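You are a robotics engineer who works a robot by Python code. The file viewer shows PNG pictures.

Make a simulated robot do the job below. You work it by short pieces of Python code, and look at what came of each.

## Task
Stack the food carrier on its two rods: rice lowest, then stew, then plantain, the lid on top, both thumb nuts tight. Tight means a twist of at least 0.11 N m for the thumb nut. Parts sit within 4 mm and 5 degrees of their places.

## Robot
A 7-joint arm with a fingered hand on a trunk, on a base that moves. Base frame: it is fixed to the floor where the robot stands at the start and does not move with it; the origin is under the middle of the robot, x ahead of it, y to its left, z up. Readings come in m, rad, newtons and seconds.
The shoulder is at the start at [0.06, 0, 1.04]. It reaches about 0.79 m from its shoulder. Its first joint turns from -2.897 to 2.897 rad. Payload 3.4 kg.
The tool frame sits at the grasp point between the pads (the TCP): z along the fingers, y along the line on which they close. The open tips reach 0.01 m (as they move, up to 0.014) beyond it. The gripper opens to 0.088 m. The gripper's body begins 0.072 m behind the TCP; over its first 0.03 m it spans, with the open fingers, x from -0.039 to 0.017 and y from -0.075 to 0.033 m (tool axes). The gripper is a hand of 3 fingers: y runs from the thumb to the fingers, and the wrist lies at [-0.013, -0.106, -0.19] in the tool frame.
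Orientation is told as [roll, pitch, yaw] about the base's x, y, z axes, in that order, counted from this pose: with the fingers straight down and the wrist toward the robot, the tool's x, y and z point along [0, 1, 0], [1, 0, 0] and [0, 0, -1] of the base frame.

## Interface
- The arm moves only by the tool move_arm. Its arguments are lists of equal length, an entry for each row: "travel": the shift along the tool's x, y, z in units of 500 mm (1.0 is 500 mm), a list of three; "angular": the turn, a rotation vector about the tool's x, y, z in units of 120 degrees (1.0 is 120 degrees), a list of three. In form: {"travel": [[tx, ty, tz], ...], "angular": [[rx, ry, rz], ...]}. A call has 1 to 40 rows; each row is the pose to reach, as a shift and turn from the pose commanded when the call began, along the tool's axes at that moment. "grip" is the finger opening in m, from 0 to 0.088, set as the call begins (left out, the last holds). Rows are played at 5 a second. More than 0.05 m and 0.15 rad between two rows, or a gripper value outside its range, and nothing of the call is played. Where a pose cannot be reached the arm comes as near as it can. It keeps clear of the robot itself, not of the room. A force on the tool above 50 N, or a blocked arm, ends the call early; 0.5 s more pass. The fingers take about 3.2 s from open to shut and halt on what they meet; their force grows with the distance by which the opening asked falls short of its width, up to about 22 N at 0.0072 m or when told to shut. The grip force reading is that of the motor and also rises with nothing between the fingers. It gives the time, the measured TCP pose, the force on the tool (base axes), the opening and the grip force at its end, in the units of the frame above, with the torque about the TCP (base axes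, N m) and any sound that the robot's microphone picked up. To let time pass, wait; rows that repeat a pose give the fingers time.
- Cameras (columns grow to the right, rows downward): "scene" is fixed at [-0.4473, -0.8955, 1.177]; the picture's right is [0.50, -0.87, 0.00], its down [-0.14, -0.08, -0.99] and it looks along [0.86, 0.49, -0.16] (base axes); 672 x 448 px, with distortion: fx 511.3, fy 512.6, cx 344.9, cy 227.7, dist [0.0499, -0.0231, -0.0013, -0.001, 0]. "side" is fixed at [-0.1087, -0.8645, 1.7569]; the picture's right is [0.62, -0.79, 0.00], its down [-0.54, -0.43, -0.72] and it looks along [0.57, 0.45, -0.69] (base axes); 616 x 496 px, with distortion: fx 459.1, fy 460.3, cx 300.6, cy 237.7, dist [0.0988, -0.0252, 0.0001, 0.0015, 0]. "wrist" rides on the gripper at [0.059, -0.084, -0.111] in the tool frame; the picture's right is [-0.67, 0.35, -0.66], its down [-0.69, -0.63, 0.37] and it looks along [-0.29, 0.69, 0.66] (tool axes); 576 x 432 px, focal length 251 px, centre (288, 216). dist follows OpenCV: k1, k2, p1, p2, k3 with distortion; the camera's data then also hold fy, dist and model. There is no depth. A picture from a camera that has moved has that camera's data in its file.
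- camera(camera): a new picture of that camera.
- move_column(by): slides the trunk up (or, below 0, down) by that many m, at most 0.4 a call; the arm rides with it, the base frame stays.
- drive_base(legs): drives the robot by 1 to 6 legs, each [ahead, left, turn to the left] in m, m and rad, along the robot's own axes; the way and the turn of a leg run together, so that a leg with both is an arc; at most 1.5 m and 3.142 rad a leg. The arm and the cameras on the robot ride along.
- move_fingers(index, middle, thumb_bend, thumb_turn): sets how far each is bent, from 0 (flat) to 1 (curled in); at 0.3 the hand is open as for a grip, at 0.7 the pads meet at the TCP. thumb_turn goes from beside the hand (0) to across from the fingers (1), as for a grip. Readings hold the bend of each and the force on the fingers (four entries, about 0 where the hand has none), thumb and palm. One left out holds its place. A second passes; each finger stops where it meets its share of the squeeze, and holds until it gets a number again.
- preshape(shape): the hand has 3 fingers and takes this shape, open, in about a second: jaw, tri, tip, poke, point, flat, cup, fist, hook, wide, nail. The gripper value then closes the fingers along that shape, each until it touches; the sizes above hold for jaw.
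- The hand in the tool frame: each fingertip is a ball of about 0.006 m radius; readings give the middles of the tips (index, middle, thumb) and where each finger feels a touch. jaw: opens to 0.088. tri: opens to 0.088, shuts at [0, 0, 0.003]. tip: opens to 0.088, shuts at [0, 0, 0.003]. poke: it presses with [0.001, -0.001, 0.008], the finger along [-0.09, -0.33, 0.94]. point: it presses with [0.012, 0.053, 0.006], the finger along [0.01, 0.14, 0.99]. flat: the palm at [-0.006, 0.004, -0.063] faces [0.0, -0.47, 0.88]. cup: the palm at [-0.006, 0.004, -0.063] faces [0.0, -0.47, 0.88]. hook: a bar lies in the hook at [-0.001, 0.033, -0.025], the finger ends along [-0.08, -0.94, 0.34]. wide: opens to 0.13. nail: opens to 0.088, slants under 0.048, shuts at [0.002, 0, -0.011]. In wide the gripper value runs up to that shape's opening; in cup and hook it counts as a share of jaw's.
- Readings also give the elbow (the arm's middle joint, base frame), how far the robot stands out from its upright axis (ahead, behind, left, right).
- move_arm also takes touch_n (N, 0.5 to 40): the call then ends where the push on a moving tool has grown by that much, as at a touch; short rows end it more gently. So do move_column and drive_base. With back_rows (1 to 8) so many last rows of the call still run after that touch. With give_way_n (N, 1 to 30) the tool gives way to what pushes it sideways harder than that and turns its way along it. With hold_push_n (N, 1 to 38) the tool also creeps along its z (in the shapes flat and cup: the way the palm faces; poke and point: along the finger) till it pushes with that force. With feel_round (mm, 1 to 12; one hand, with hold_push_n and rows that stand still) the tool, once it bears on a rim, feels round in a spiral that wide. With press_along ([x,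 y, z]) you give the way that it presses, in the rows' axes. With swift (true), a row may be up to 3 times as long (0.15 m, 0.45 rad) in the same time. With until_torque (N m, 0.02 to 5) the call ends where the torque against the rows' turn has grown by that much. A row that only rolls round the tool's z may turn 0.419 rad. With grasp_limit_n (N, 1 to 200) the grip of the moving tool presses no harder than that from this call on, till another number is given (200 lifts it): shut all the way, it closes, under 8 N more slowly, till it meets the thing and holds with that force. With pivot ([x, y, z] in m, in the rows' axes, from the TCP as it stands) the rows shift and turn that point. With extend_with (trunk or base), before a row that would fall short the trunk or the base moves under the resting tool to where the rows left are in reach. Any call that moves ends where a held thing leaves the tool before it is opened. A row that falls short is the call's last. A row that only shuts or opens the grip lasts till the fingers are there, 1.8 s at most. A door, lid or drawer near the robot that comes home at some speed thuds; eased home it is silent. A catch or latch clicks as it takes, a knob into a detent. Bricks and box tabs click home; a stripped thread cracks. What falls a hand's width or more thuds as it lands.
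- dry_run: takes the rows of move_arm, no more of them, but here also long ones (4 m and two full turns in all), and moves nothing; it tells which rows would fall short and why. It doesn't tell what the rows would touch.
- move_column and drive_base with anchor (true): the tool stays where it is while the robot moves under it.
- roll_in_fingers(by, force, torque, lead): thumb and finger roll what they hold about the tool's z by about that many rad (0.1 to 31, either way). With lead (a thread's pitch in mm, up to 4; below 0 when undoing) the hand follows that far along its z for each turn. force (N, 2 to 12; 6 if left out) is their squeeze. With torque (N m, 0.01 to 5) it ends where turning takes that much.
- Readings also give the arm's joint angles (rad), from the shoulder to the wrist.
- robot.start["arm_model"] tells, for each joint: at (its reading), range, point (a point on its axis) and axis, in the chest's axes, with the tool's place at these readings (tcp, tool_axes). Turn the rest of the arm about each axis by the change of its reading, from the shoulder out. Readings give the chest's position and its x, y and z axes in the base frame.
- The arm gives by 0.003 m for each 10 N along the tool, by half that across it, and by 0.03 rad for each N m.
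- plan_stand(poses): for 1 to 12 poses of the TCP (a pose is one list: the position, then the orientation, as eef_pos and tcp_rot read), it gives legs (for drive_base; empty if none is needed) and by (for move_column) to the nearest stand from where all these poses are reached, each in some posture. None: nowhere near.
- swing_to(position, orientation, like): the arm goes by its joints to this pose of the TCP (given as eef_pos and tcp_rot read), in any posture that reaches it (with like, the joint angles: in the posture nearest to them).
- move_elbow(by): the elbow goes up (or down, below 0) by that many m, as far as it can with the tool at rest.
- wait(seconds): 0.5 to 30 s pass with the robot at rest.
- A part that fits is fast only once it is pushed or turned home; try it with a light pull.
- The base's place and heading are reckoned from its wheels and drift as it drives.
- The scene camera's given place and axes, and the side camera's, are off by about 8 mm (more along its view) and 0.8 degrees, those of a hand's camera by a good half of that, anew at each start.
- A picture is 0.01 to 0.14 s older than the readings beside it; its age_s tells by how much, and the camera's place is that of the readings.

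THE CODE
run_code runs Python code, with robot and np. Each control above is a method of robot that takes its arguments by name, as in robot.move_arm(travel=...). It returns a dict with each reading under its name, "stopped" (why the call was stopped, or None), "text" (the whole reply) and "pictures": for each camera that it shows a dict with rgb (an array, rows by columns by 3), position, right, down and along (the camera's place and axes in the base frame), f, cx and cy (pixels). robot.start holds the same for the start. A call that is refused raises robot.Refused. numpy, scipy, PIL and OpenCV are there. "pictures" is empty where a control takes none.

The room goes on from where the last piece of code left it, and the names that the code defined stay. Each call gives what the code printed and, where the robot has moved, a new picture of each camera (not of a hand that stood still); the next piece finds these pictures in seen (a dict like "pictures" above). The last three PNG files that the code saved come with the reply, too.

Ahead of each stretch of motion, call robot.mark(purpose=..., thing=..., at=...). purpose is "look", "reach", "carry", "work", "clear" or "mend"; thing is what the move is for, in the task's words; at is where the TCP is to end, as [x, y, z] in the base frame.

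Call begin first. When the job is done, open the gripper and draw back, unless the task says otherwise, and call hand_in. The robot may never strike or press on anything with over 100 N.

Request:
begin()

```text
The code runs in /workdir/runs/start0.
clock: 0.0
eef_pos: [0.1088, -0.2515, 1.1367]
tcp_rot: [0.0, 0.0, 0.0]
ft_force: [0.1, 0.4, -0.3]
wrist_torque: [0.03, 0.02, -0.02]
gripper_width: 0.0878
gripper_force: 0.0
shape: jaw
bend: [0.3, 0.3, 0.3, 0.97]
finger forces: [0.1, 0.0, 0.0, 0.0, 0.0, 0.0]
fingertips: [[0.0047, 0.0483, 0.0017], [-0.0086, 0.0496, 0.0027], [-0.0002, -0.0494, 0.0005]]
joint angles: [1.129, -0.342, -0.504, 1.885, 0.482, 1.585, -1.607]
elbow: [0.02, 0.0449, 1.2956]
trunk travel left (down, up): [-0.513, 0.077]
robot x, y, heading: [-0.0007, 0.0014, -0.001]
stands out: [0.245, 0.245, 0.24, 0.3]
chest position: [-0.0015, 0.0011, 1.0406]
chest axes: [[1.0, 0.0, 0.001], [0.0, 1.0, -0.0003], [-0.001, 0.0003, 1.0]]
at 0 s; pictures: scene, wrist, side
```

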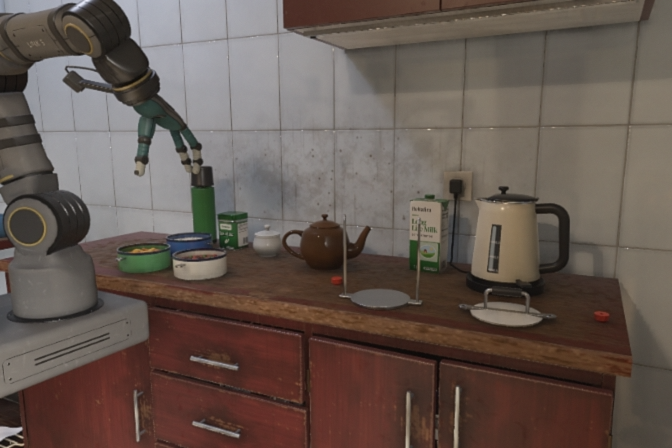

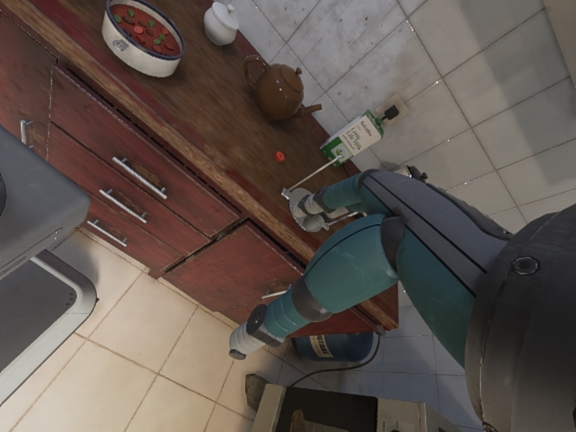

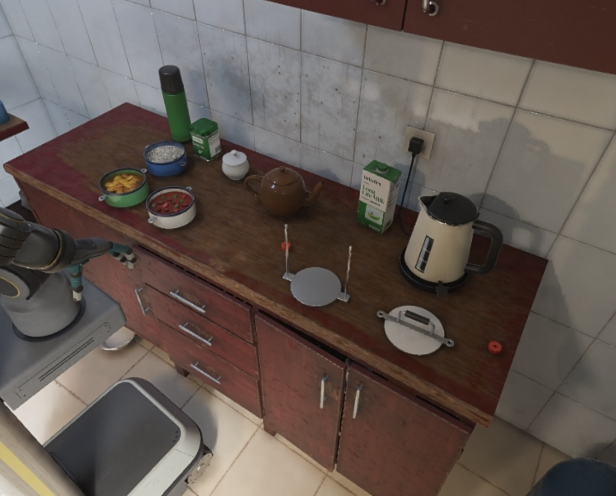

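```python
import numpy as np, cv2
from PIL import Image
S=robot.start
print(S.keys())
print(S['arm_model'])
for k,p in S['pictures'].items():
    print(k,{a:(b if a!='rgb' else b.shape) for a,b in p.items()})
def crop(p,x0,y0,x1,y1,s,name,grid=True):
    rgb=p['rgb'] if isinstance(p,dict) else p
    im=cv2.resize(np.ascontiguousarray(rgb[y0:y1,x0:x1]).astype(np.uint8),None,fx=s,fy=s,interpolation=cv2.INTER_CUBIC)
    if grid:
        st=10 if s>=6 else 20
        for x in range((x0//st+1)*st,x1,st):
            X=int((x-x0+0.5)*s); cv2.line(im,(X,0),(X,8),(255,255,0),1); cv2.putText(im,str(x),(X-12,20),0,0.35,(255,255,0),1)
        for y in range((y0//st+1)*st,y1,st):
            Y=int((y-y0+0.5)*s); cv2.line(im,(0,Y),(8,Y),(255,255,0),1); cv2.putText(im,str(y),(10,Y+4),0,0.35,(255,255,0),1)
    if name: Image.fromarray(im).save(name)
    return im
P0=S['pictures']
crop(P0['side'],85,125,215,235,8,'a.png')
crop(P0['side'],265,210,515,370,5,'b.png')
crop(P0['scene'],105,220,245,290,8,'c.png')
```

```text
dict_keys(['stopped', 'text', 'clock', 'eef_pos', 'tcp_rot', 'ft_force', 'wrist_torque', 'gripper_width', 'gripper_force', 'shape', 'bend', 'finger forces', 'fingertips', 'joint angles', 'elbow', 'trunk travel left (down, up)', 'robot x, y, heading', 'stands out', 'chest position', 'chest axes', 'pictures', 'arm_model'])
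{'at': [1.12923, -0.34243, -0.50527, 1.88478, 0.48206, 1.58389, -1.6071], 'range': [[-2.86234, 2.86234], [-1.46608, 2.05949], [-2.56563, 2.56563], [0.03491, 2.56563], [-2.86234, 2.86234], [-2.00713, 2.00713], [-3.00197, 3.00197]], 'point': [[0.0609, -0.0003, -0.1532], [0.0611, -0.0003, 0.0003], [0.0499, 0.0234, 0.0739], [0.021, 0.0461, 0.2557], [0.0118, -0.0535, 0.2883], [0.004, -0.2645, 0.2858], [0.0461, -0.2645, 0.2299]], 'axis': [[-0.001, 0.0003, -1.0], [0.9041, 0.4273, -0.0008], [-0.1425, 0.3034, 0.9422], [0.9861, -0.0383, 0.1615], [-0.0369, -0.9993, -0.0117], [0.7987, -0.0365, 0.6006], [0.601, 0.0003, -0.7992]], 'slides': [False, False, False, False, False, False, False], 'tcp': [0.1097, -0.2518, 0.0959], 'tool_axes': [[0.0, 1.0, 0.0003], [1.0, 0.0, -0.001], [-0.001, 0.0003, -1.0]]}
scene {'position': array([-0.4473, -0.8955,  1.177 ]), 'right': array([ 0.4974, -0.8675,  0.    ]), 'down': array([-0.1427, -0.0818, -0.9864]), 'along': array([ 0.8557,  0.4906, -0.1645]), 'f': 511.3, 'cx': 344.9, 'cy': 227.7, 'fy': 512.6, 'dist': array([ 0.0499, -0.0231, -0.0013, -0.001 ,  0.    ]), 'model': 'radial', 'age_s': 0.032, 'rgb': (448, 672, 3)}
wrist {'position': array([ 0.0234, -0.1917,  1.2465]), 'right': array([ 0.347 , -0.6695,  0.6568]), 'down': array([-0.6285, -0.6858, -0.3671]), 'along': array([ 0.6961, -0.2854, -0.6587]), 'f': 250.9, 'cx': 288.0, 'cy': 216.0, 'age_s': 0.031, 'rgb': (432, 576, 3)}
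side {'position': array([-0.1087, -0.8645,  1.7569]), 'right': array([ 0.6186, -0.7857,  0.    ]), 'down': array([-0.5446, -0.4288, -0.7208]), 'along': array([ 0.5663,  0.4459, -0.6932]), 'f': 459.1, 'cx': 300.6, 'cy': 237.7, 'fy': 460.3, 'dist': array([ 0.0988, -0.0252,  0.0001,  0.0015,  0.    ]), 'model': 'radial', 'age_s': 0.021, 'rgb': (496, 616, 3)}
at 0 s; pictures: a.png, b.png, c.png
```

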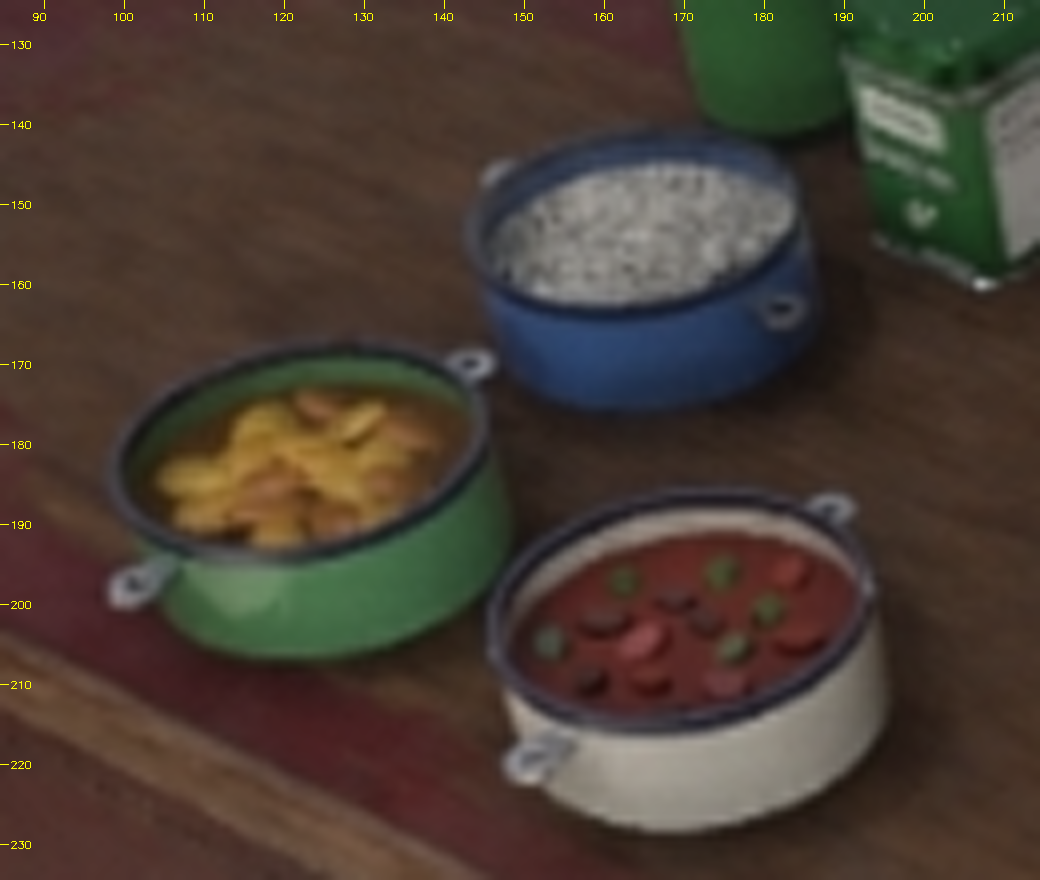

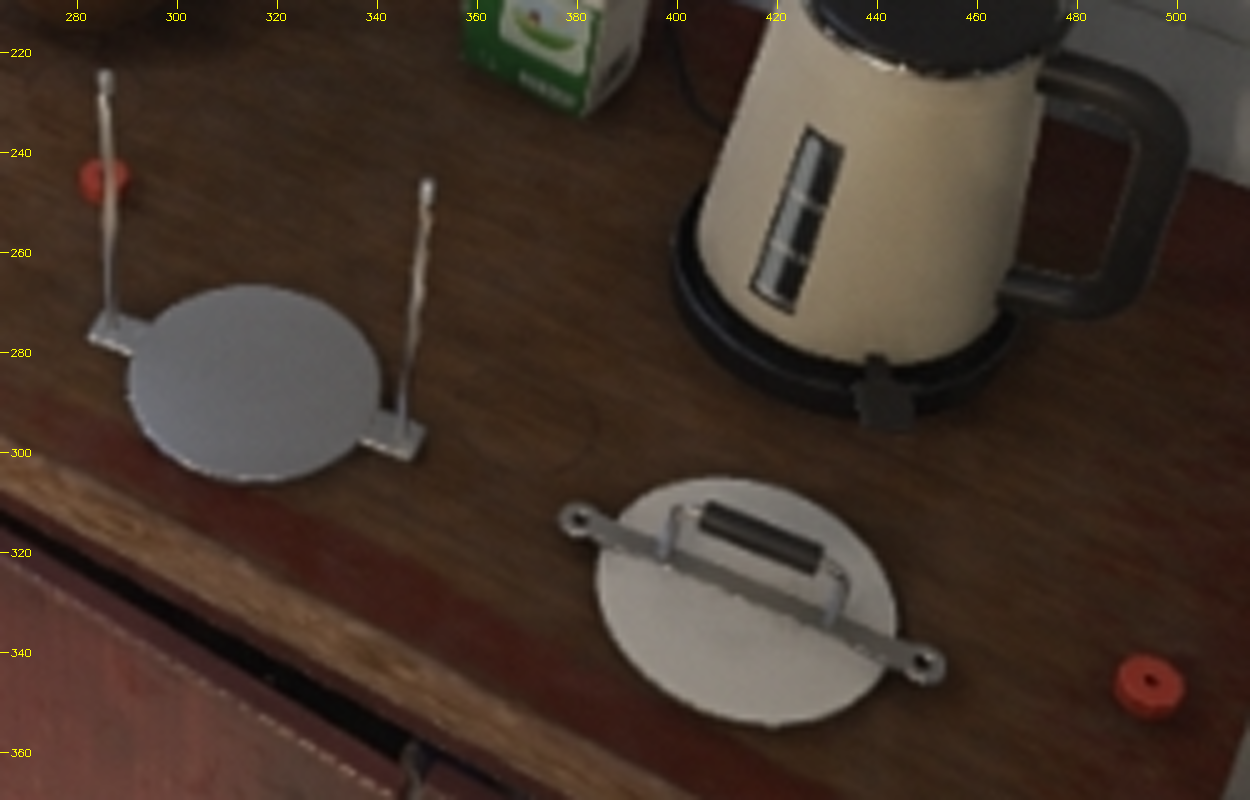

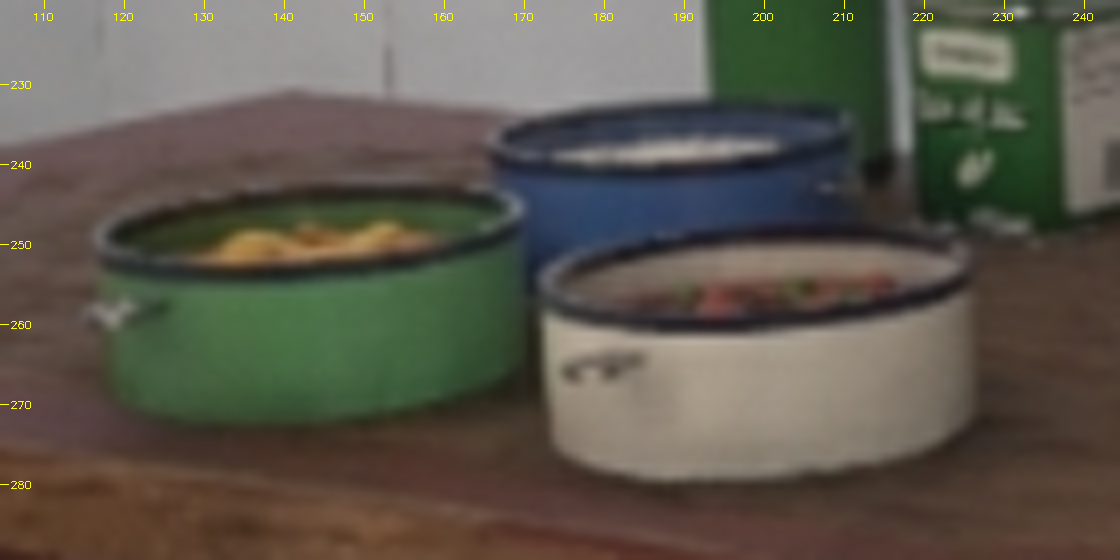

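```python
def avgcam(c,n=8):
    ps=[robot.camera(camera=c)['pictures'][c] for i in range(n)]
    p=dict(ps[-1]); p['rgb']=np.mean([q['rgb'].astype(float) for q in ps],0).round().astype(np.uint8)
    return p
A0={c:avgcam(c) for c in ['scene','side','wrist']}
print(robot.camera(camera='side')['text'])
crop(A0['scene'],320,205,440,320,9,'a.png')
crop(A0['scene'],450,275,630,340,7,'b.png')
crop(A0['wrist'],260,125,390,245,8,'c.png')
```

```text
taken
at 0 s; pictures: a.png, b.png, c.png
```

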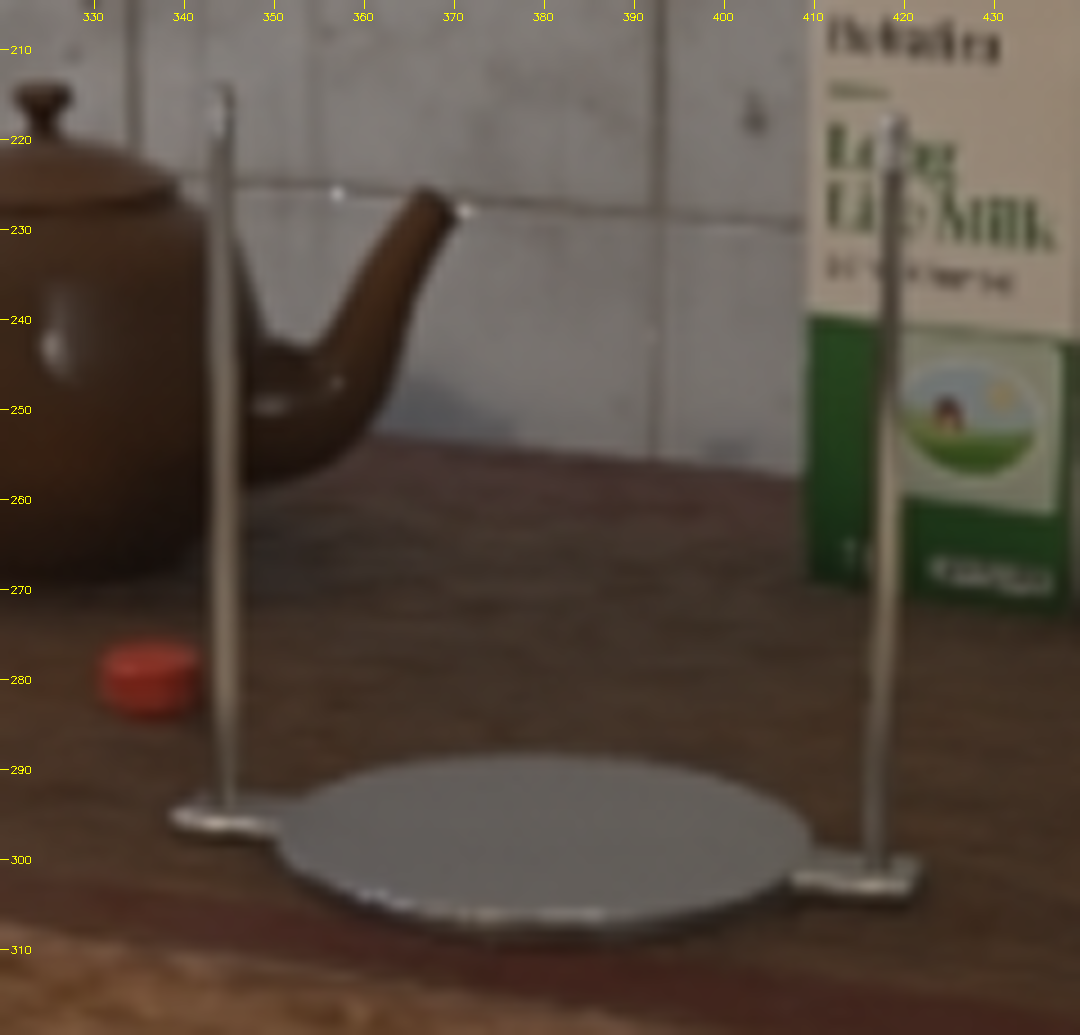

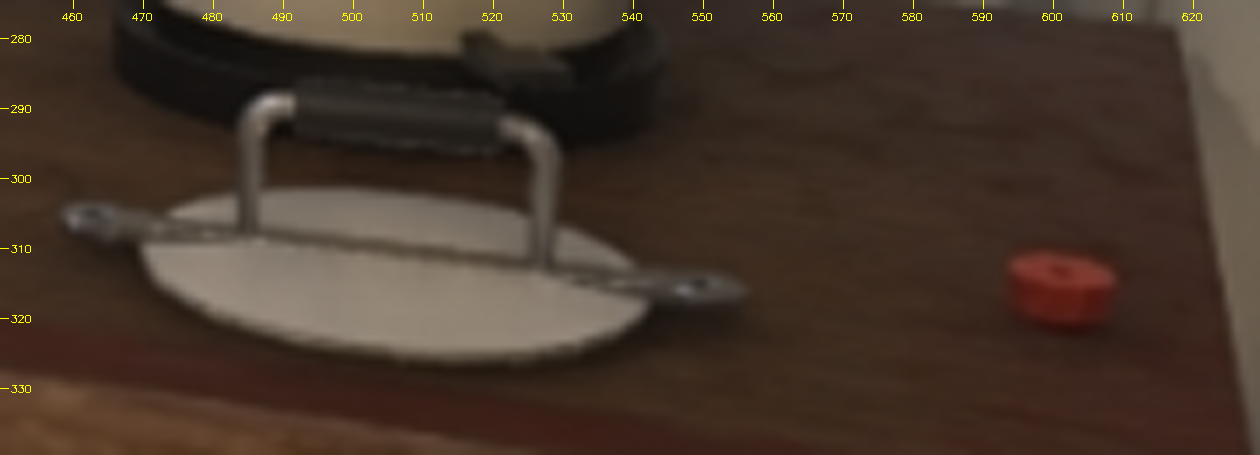

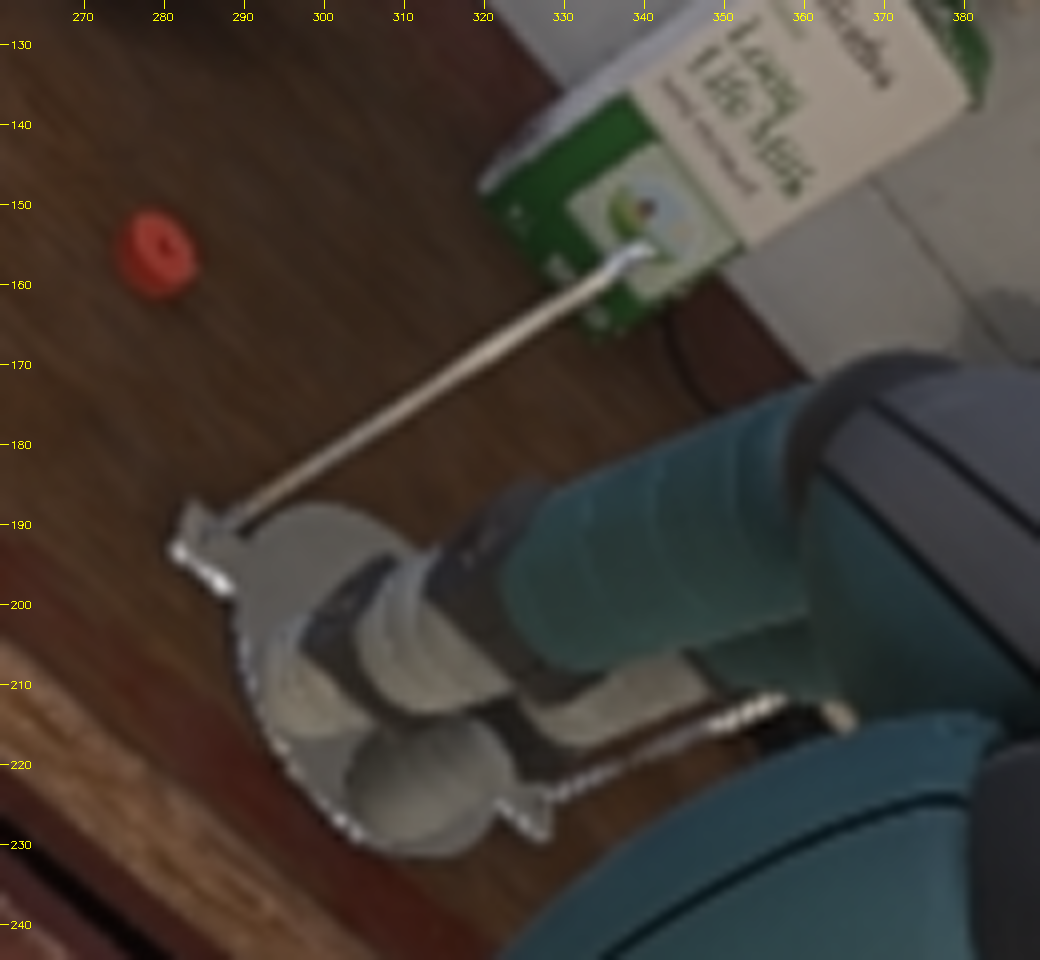

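```python
from scipy.spatial.transform import Rotation as Rot
from scipy.optimize import least_squares
np.set_printoptions(precision=4,suppress=True,linewidth=160)
def KD(p):
    K=np.array([[p['f'],0,p['cx']],[0,p.get('fy',p['f']),p['cy']],[0,0,1.]])
    return K,np.array(p.get('dist',np.zeros(5)),float)
def RC(p): return np.stack([p['right'],p['down'],p['along']],1)
def ray(p,uv):
    K,D=KD(p)
    n=cv2.undistortPoints(np.array(uv,float).reshape(-1,1,2),K,D).reshape(2)
    d=RC(p)@np.array([n[0],n[1],1]); return np.array(p['position']),d/np.linalg.norm(d)
def proj(p,X):
    K,D=KD(p); X=np.array(X,float); one=X.ndim==1
    Xc=(X.reshape(-1,3)-p['position'])@RC(p)
    x=Xc[:,0]/Xc[:,2]; y=Xc[:,1]/Xc[:,2]; r2=x*x+y*y
    k=1+D[0]*r2+D[1]*r2*r2+D[4]*r2**3
    xd=x*k+2*D[2]*x*y+D[3]*(r2+2*x*x); yd=y*k+D[2]*(r2+2*y*y)+2*D[3]*x*y
    uv=np.stack([K[0,0]*xd+K[0,2],K[1,1]*yd+K[1,2]],1)
    return uv[0] if one else uv
def tri(obs):
    A=np.zeros((3,3));b=np.zeros(3)
    for p,uv in obs:
        o,d=ray(p,uv);M=np.eye(3)-np.outer(d,d);A+=M;b+=M@o
    X=np.linalg.solve(A,b)
    return X,[np.round(proj(p,X)-uv,1) for p,uv in obs]
def onz(p,uv,z):
    o,d=ray(p,uv);return o+d*(z-o[2])/d[2]
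def px(x0,y0,s,X,Y): return (x0+X/s-0.5,y0+Y/s-0.5)
pts={
'rodL_base':dict(scene=px(320,205,9,229,808),side=px(265,210,5,112,328),wrist=px(260,125,8,214,538)),
'rodL_top':dict(scene=px(320,205,9,221,88),side=px(265,210,5,105,72),wrist=px(260,125,8,648,248)),
'rodR_base':dict(scene=px(320,205,9,874,868),side=px(265,210,5,401,438)),
'rodR_top':dict(scene=px(320,205,9,892,115),side=px(265,210,5,428,181)),
'nut1':dict(scene=px(320,205,9,151,659),side=px(265,210,5,104,175),wrist=px(260,125,8,165,246)),
'nut2':dict(scene=px(450,275,7,1062,271),side=px(265,210,5,1150,680)),
'lidL':dict(scene=px(450,275,7,93,216),side=px(265,210,5,579,519)),
'lidR':dict(scene=px(450,275,7,708,286),side=px(265,210,5,923,663)),
'hL':dict(scene=px(450,275,7,296,106),side=px(265,210,5,705,516)),
'hR':dict(scene=px(450,275,7,503,124),side=px(265,210,5,820,561)),
'gE1':dict(scene=px(105,220,8,113,314),side=px(85,125,8,133,587)),
'wE1':dict(scene=px(105,220,8,585,368),side=px(85,125,8,532,762)),
'bE1':dict(scene=px(105,220,8,838,187),side=px(85,125,8,781,310)),
}
for k,v in pts.items():
    print(k,*tri([(A0[c],uv) for c,uv in v.items()]))
crop(A0['wrist'],90,0,250,100,7,'a.png')
crop(A0['side'],85,125,215,235,8,'b.png')
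crop(A0['scene'],105,220,245,290,8,'c.png')
```

```text
rodL_base [ 0.5141 -0.3351  0.8375] [array([-3.6,  0.9]), array([ 2.2, -1.1]), array([0.8, 1.2])]
rodL_top [ 0.5147 -0.3335  1.0178] [array([-3.3,  1.5]), array([ 2. , -0.6]), array([1.7, 0.5])]
rodR_base [ 0.5364 -0.5027  0.8453] [array([-1.9, -0.4]), array([1.5, 0.6])]
rodR_top [ 0.5394 -0.5014  1.0242] [array([-2. , -0.4]), array([1.8, 0.7])]
nut1 [ 0.5938 -0.2633  0.8461] [array([-3.8,  1.5]), array([ 1.9, -1.1]), array([1.6, 1. ])]
nut2 [ 0.6276 -0.8446  0.8504] [array([-2.7, -0.3]), array([2.1, 1.1])]
lidL [ 0.5463 -0.5993  0.8486] [array([-2. , -0.4]), array([1.6, 0.7])]
lidR [ 0.5748 -0.7622  0.8474] [array([-2.4, -0.3]), array([1.8, 0.9])]
hL [ 0.556  -0.6544  0.8872] [array([-1.7, -0.3]), array([1.4, 0.6])]
hR [ 0.5658 -0.708   0.8876] [array([-2.3, -0.3]), array([1.8, 0.8])]
gE1 [0.376  0.2529 0.8856] [array([-4.1, -1.3]), array([3.7, 0.8])]
wE1 [0.4033 0.0686 0.8831] [array([-2.9, -0.9]), array([2.6, 0.6])]
bE1 [0.6411 0.2027 0.8863] [array([-3.5, -1.1]), array([3.3, 0.9])]
at 0 s; pictures: a.png, b.png, c.png
```

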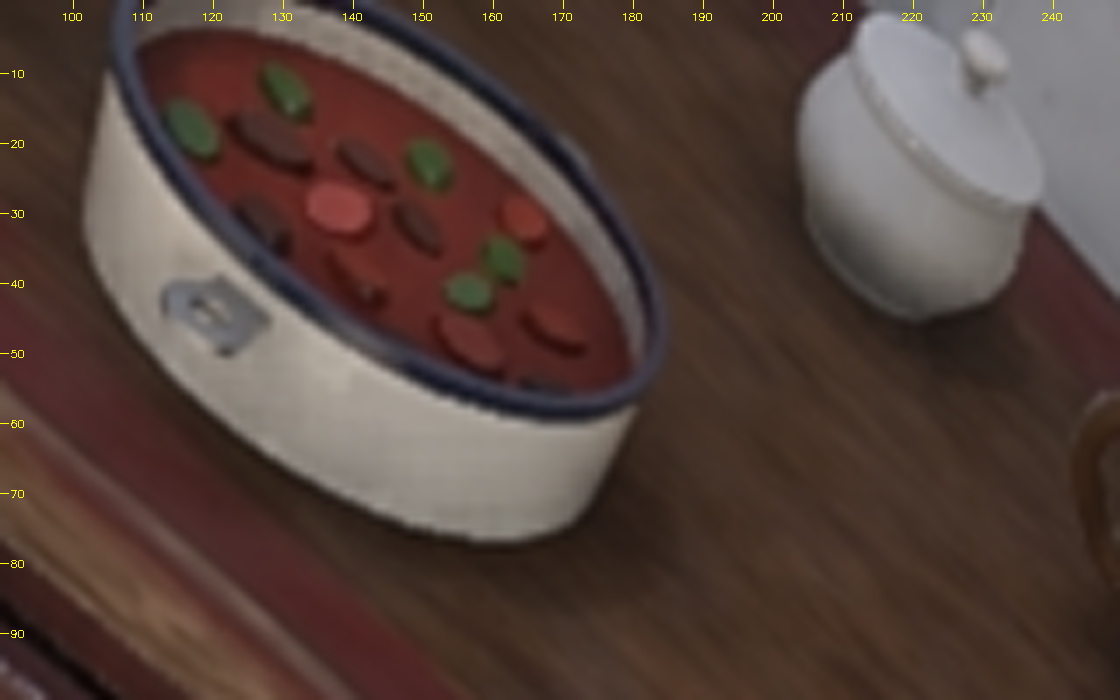

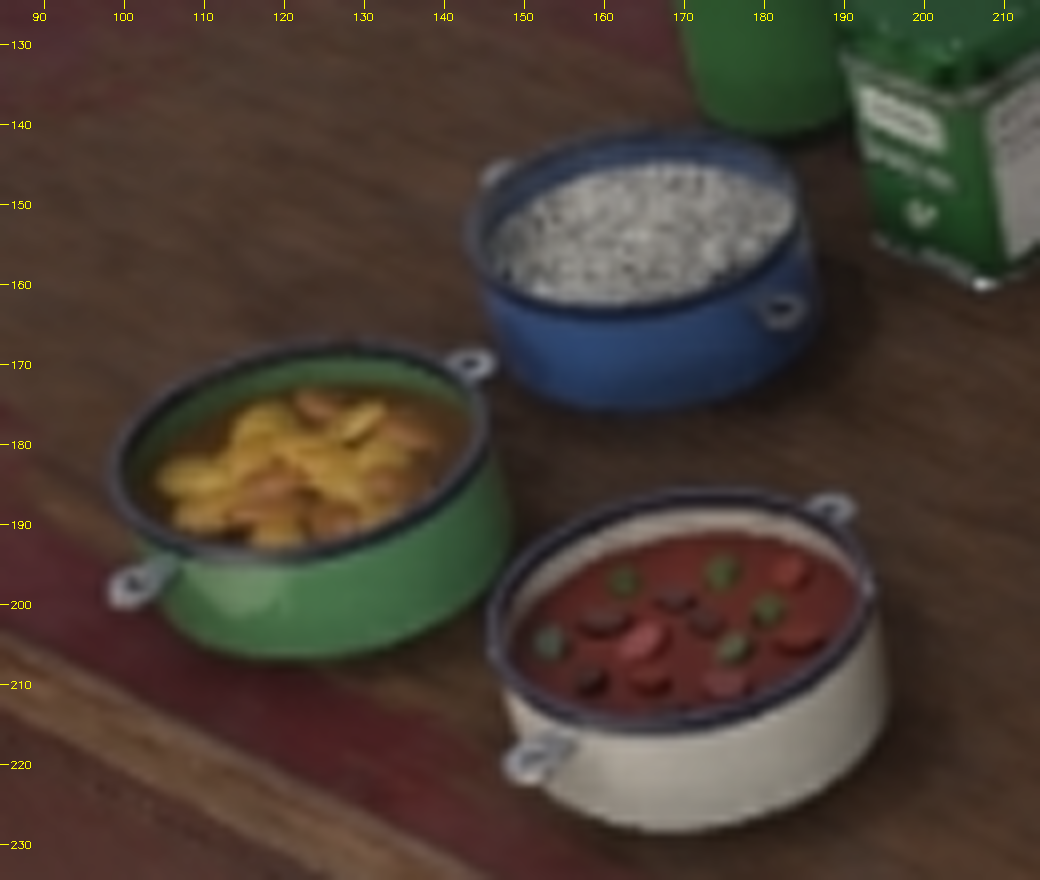

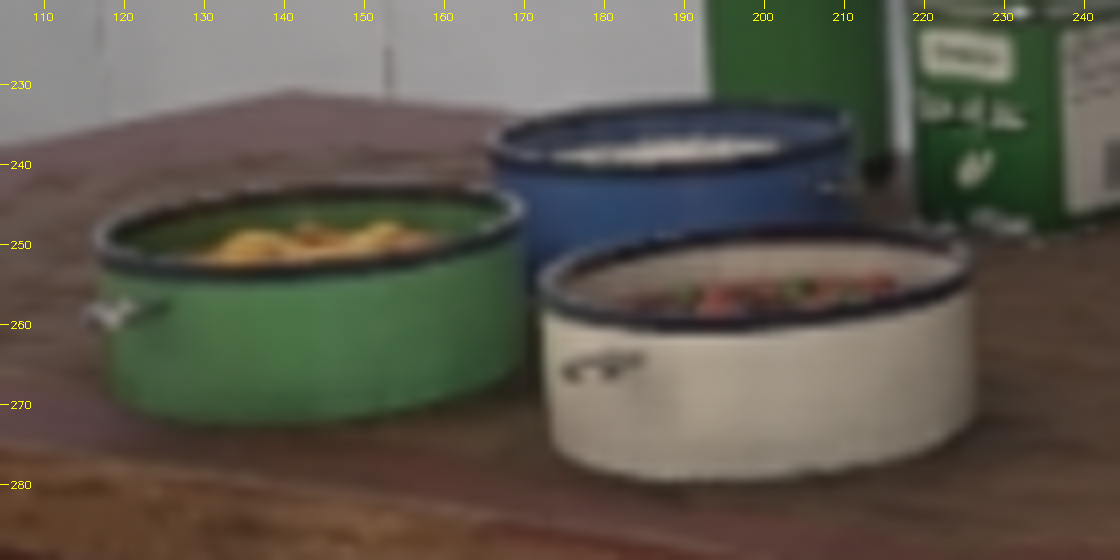

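```python
crop(A0['scene'],110,80,230,190,8,'a.png')
crop(A0['side'],40,225,150,315,9,'b.png')
crop(A0['wrist'],210,160,400,380,5,'c.png')
R0=np.array([[0,1,0],[1,0,0],[0,0,-1.]]).T
def Rof(rpy): return Rot.from_euler('xyz',rpy).as_matrix()@R0
def rpyof(R): return Rot.from_matrix(R@R0.T).as_euler('xyz')
tips=np.array(S['eef_pos'])+np.array(S['fingertips'])@Rof(S['tcp_rot']).T
for c in A0: print(c,proj(A0[c],tips))
print(S['eef_pos'],S['tcp_rot'])
print(Rof(S['tcp_rot']).T@(A0['wrist']['position']-S['eef_pos']), Rof(S['tcp_rot']).T@RC(A0['wrist']))
print(A0['wrist']['position'],P0['wrist']['position'])
```

```text
scene [[184.7605 167.6948]
 [191.3087 168.5112]
 [135.6731 169.6181]]
side [[126.6632 258.7175]
 [131.9853 261.9365]
 [ 79.3113 292.4611]]
wrist [[301.8367 208.6877]
 [313.0752 220.4937]
 [244.7778 344.9326]]
[0.1088, -0.2515, 1.1367] [0.0, 0.0, 0.0]
[ 0.0598 -0.0854 -0.1098] [[-0.6695 -0.6858 -0.2854]
 [ 0.347  -0.6285  0.6961]
 [-0.6568  0.3671  0.6587]]
[ 0.0234 -0.1917  1.2465] [ 0.0234 -0.1917  1.2465]
at 0 s; pictures: a.png, b.png, c.png
```

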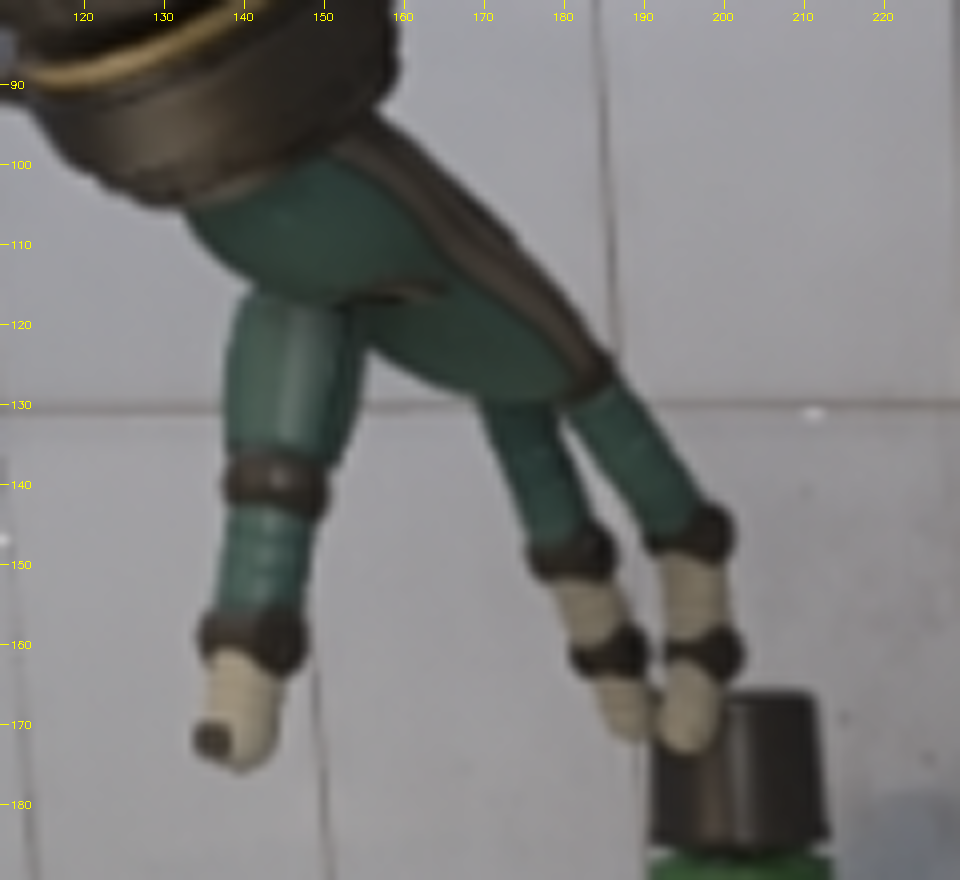

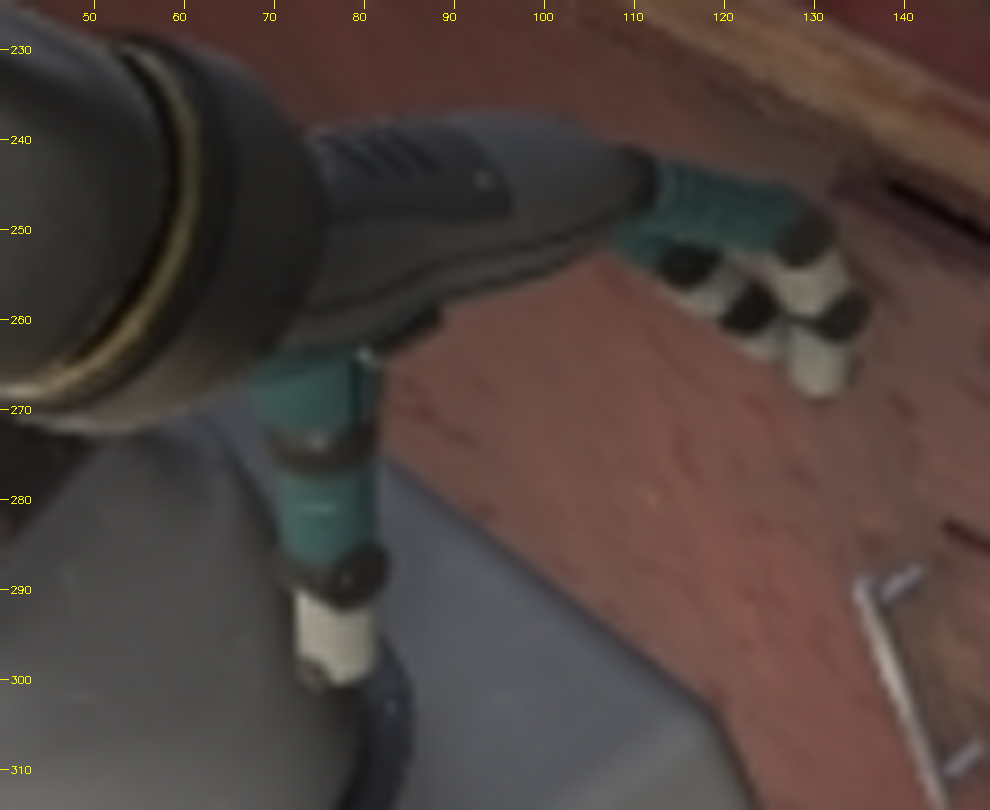

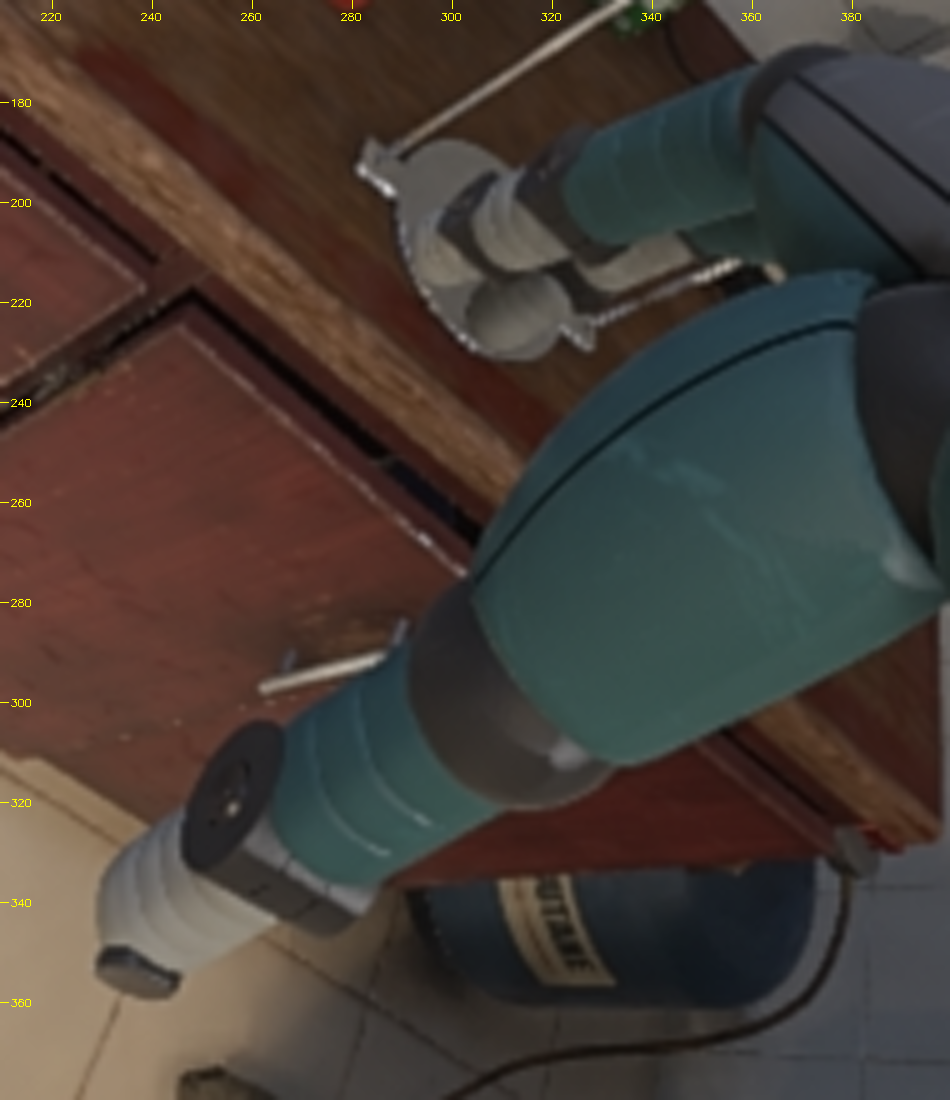

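```python
crop(A0['scene'],210,100,560,280,4,'a.png')
crop(A0['side'],180,40,530,260,4,'b.png')
crop(A0['wrist'],190,0,540,220,4,'c.png')
```

```text
at 0 s; pictures: a.png, b.png, c.png
```

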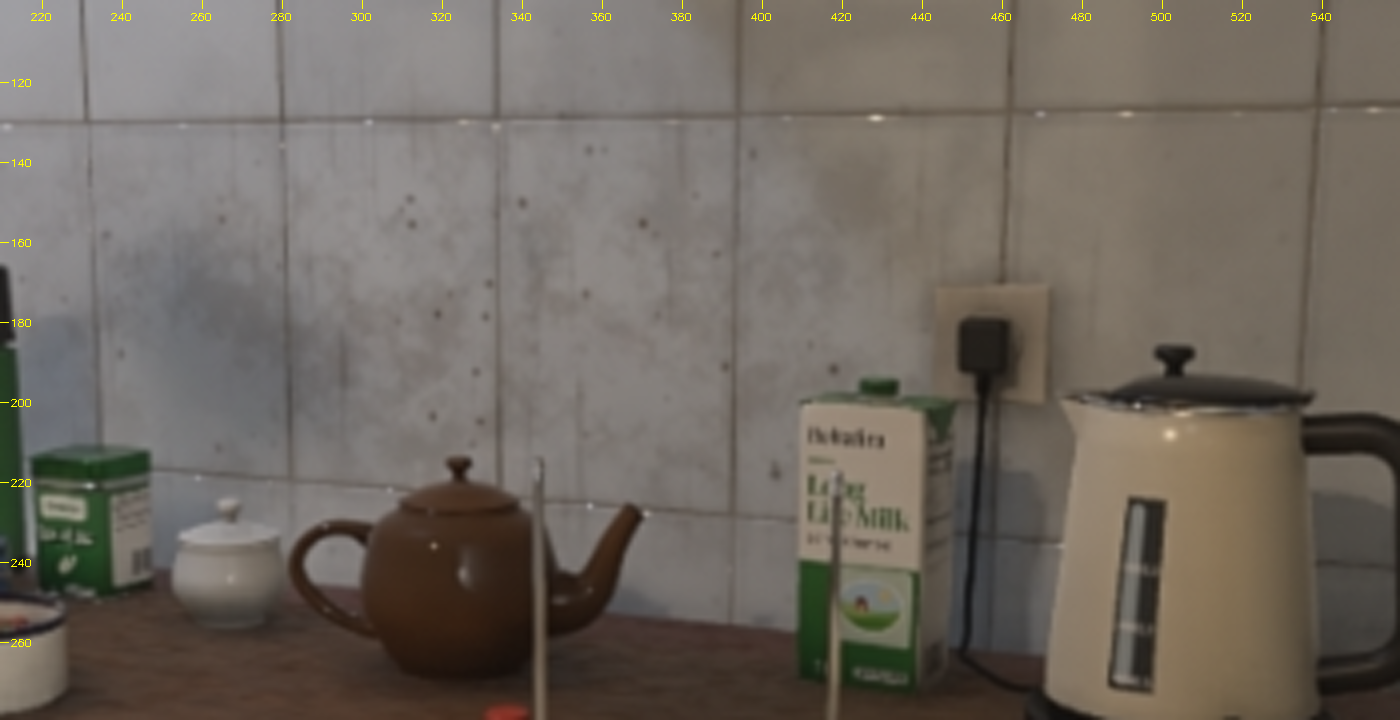

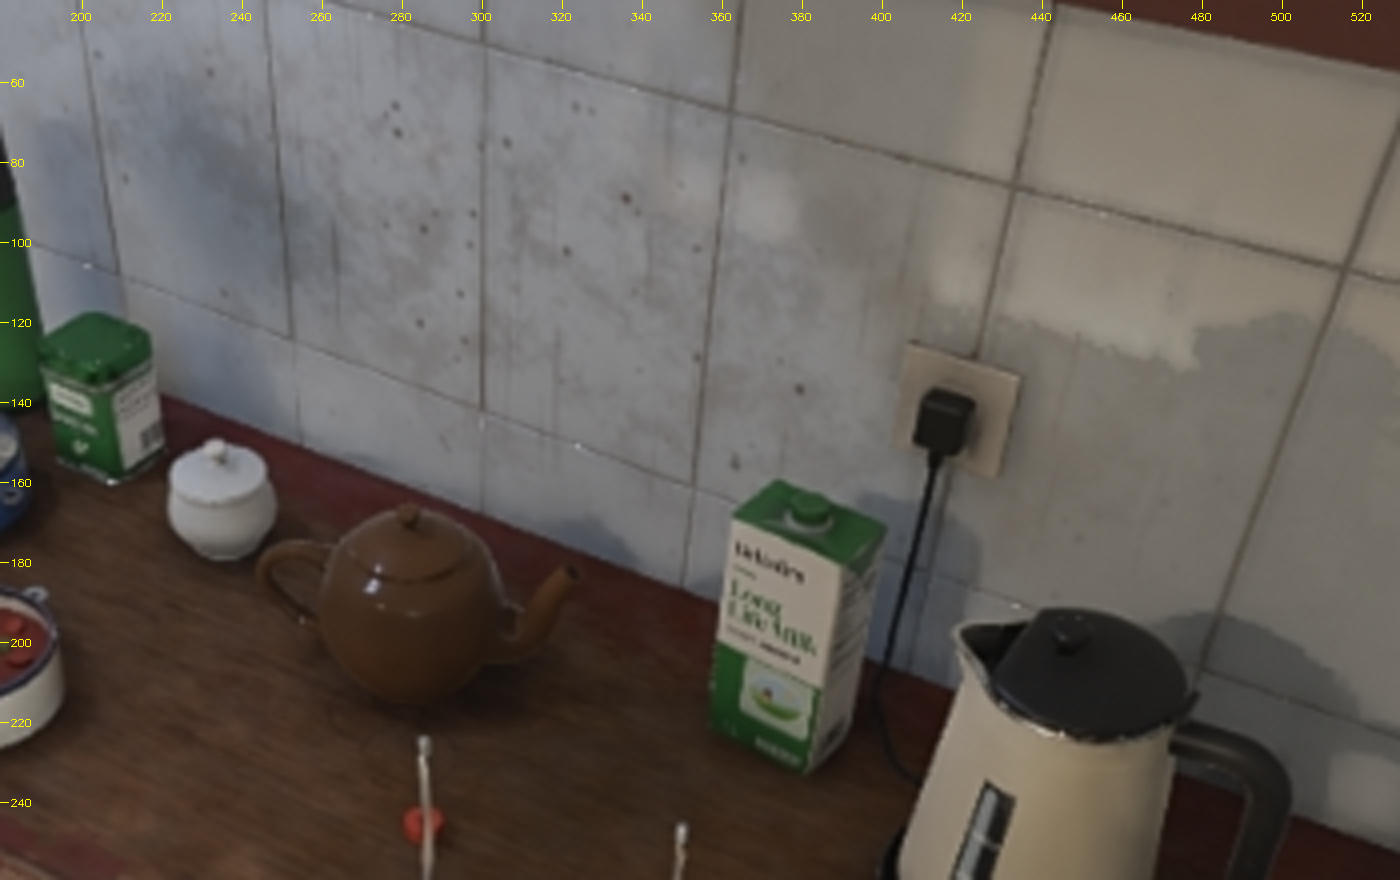

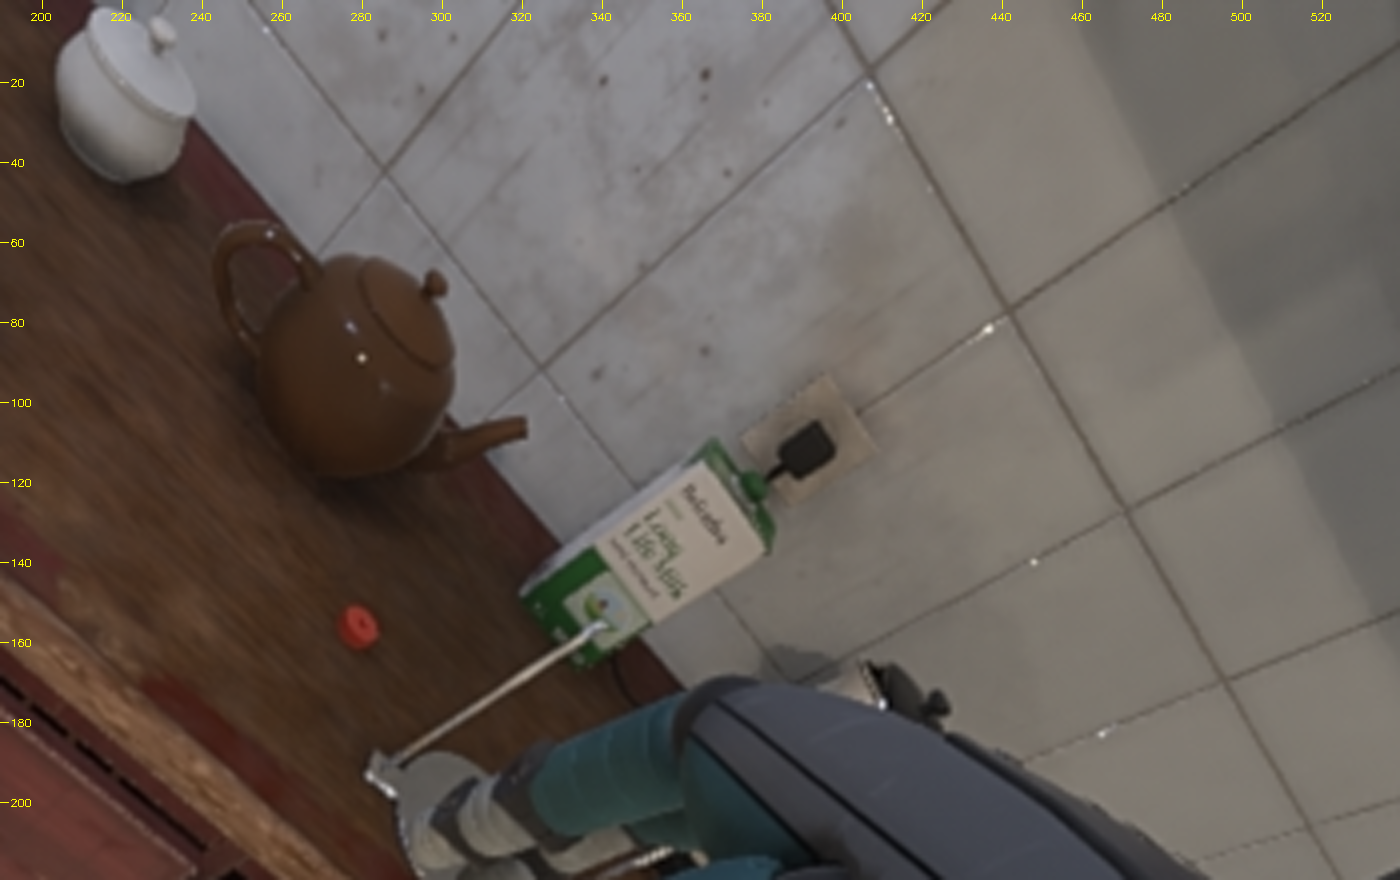

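```python
crop(A0['scene'],120,290,470,448,4,'a.png')
crop(A0['side'],120,260,380,440,5,'b.png')
crop(A0['wrist'],0,100,300,320,4,'c.png')
```

```text
at 0 s; pictures: a.png, b.png, c.png
```

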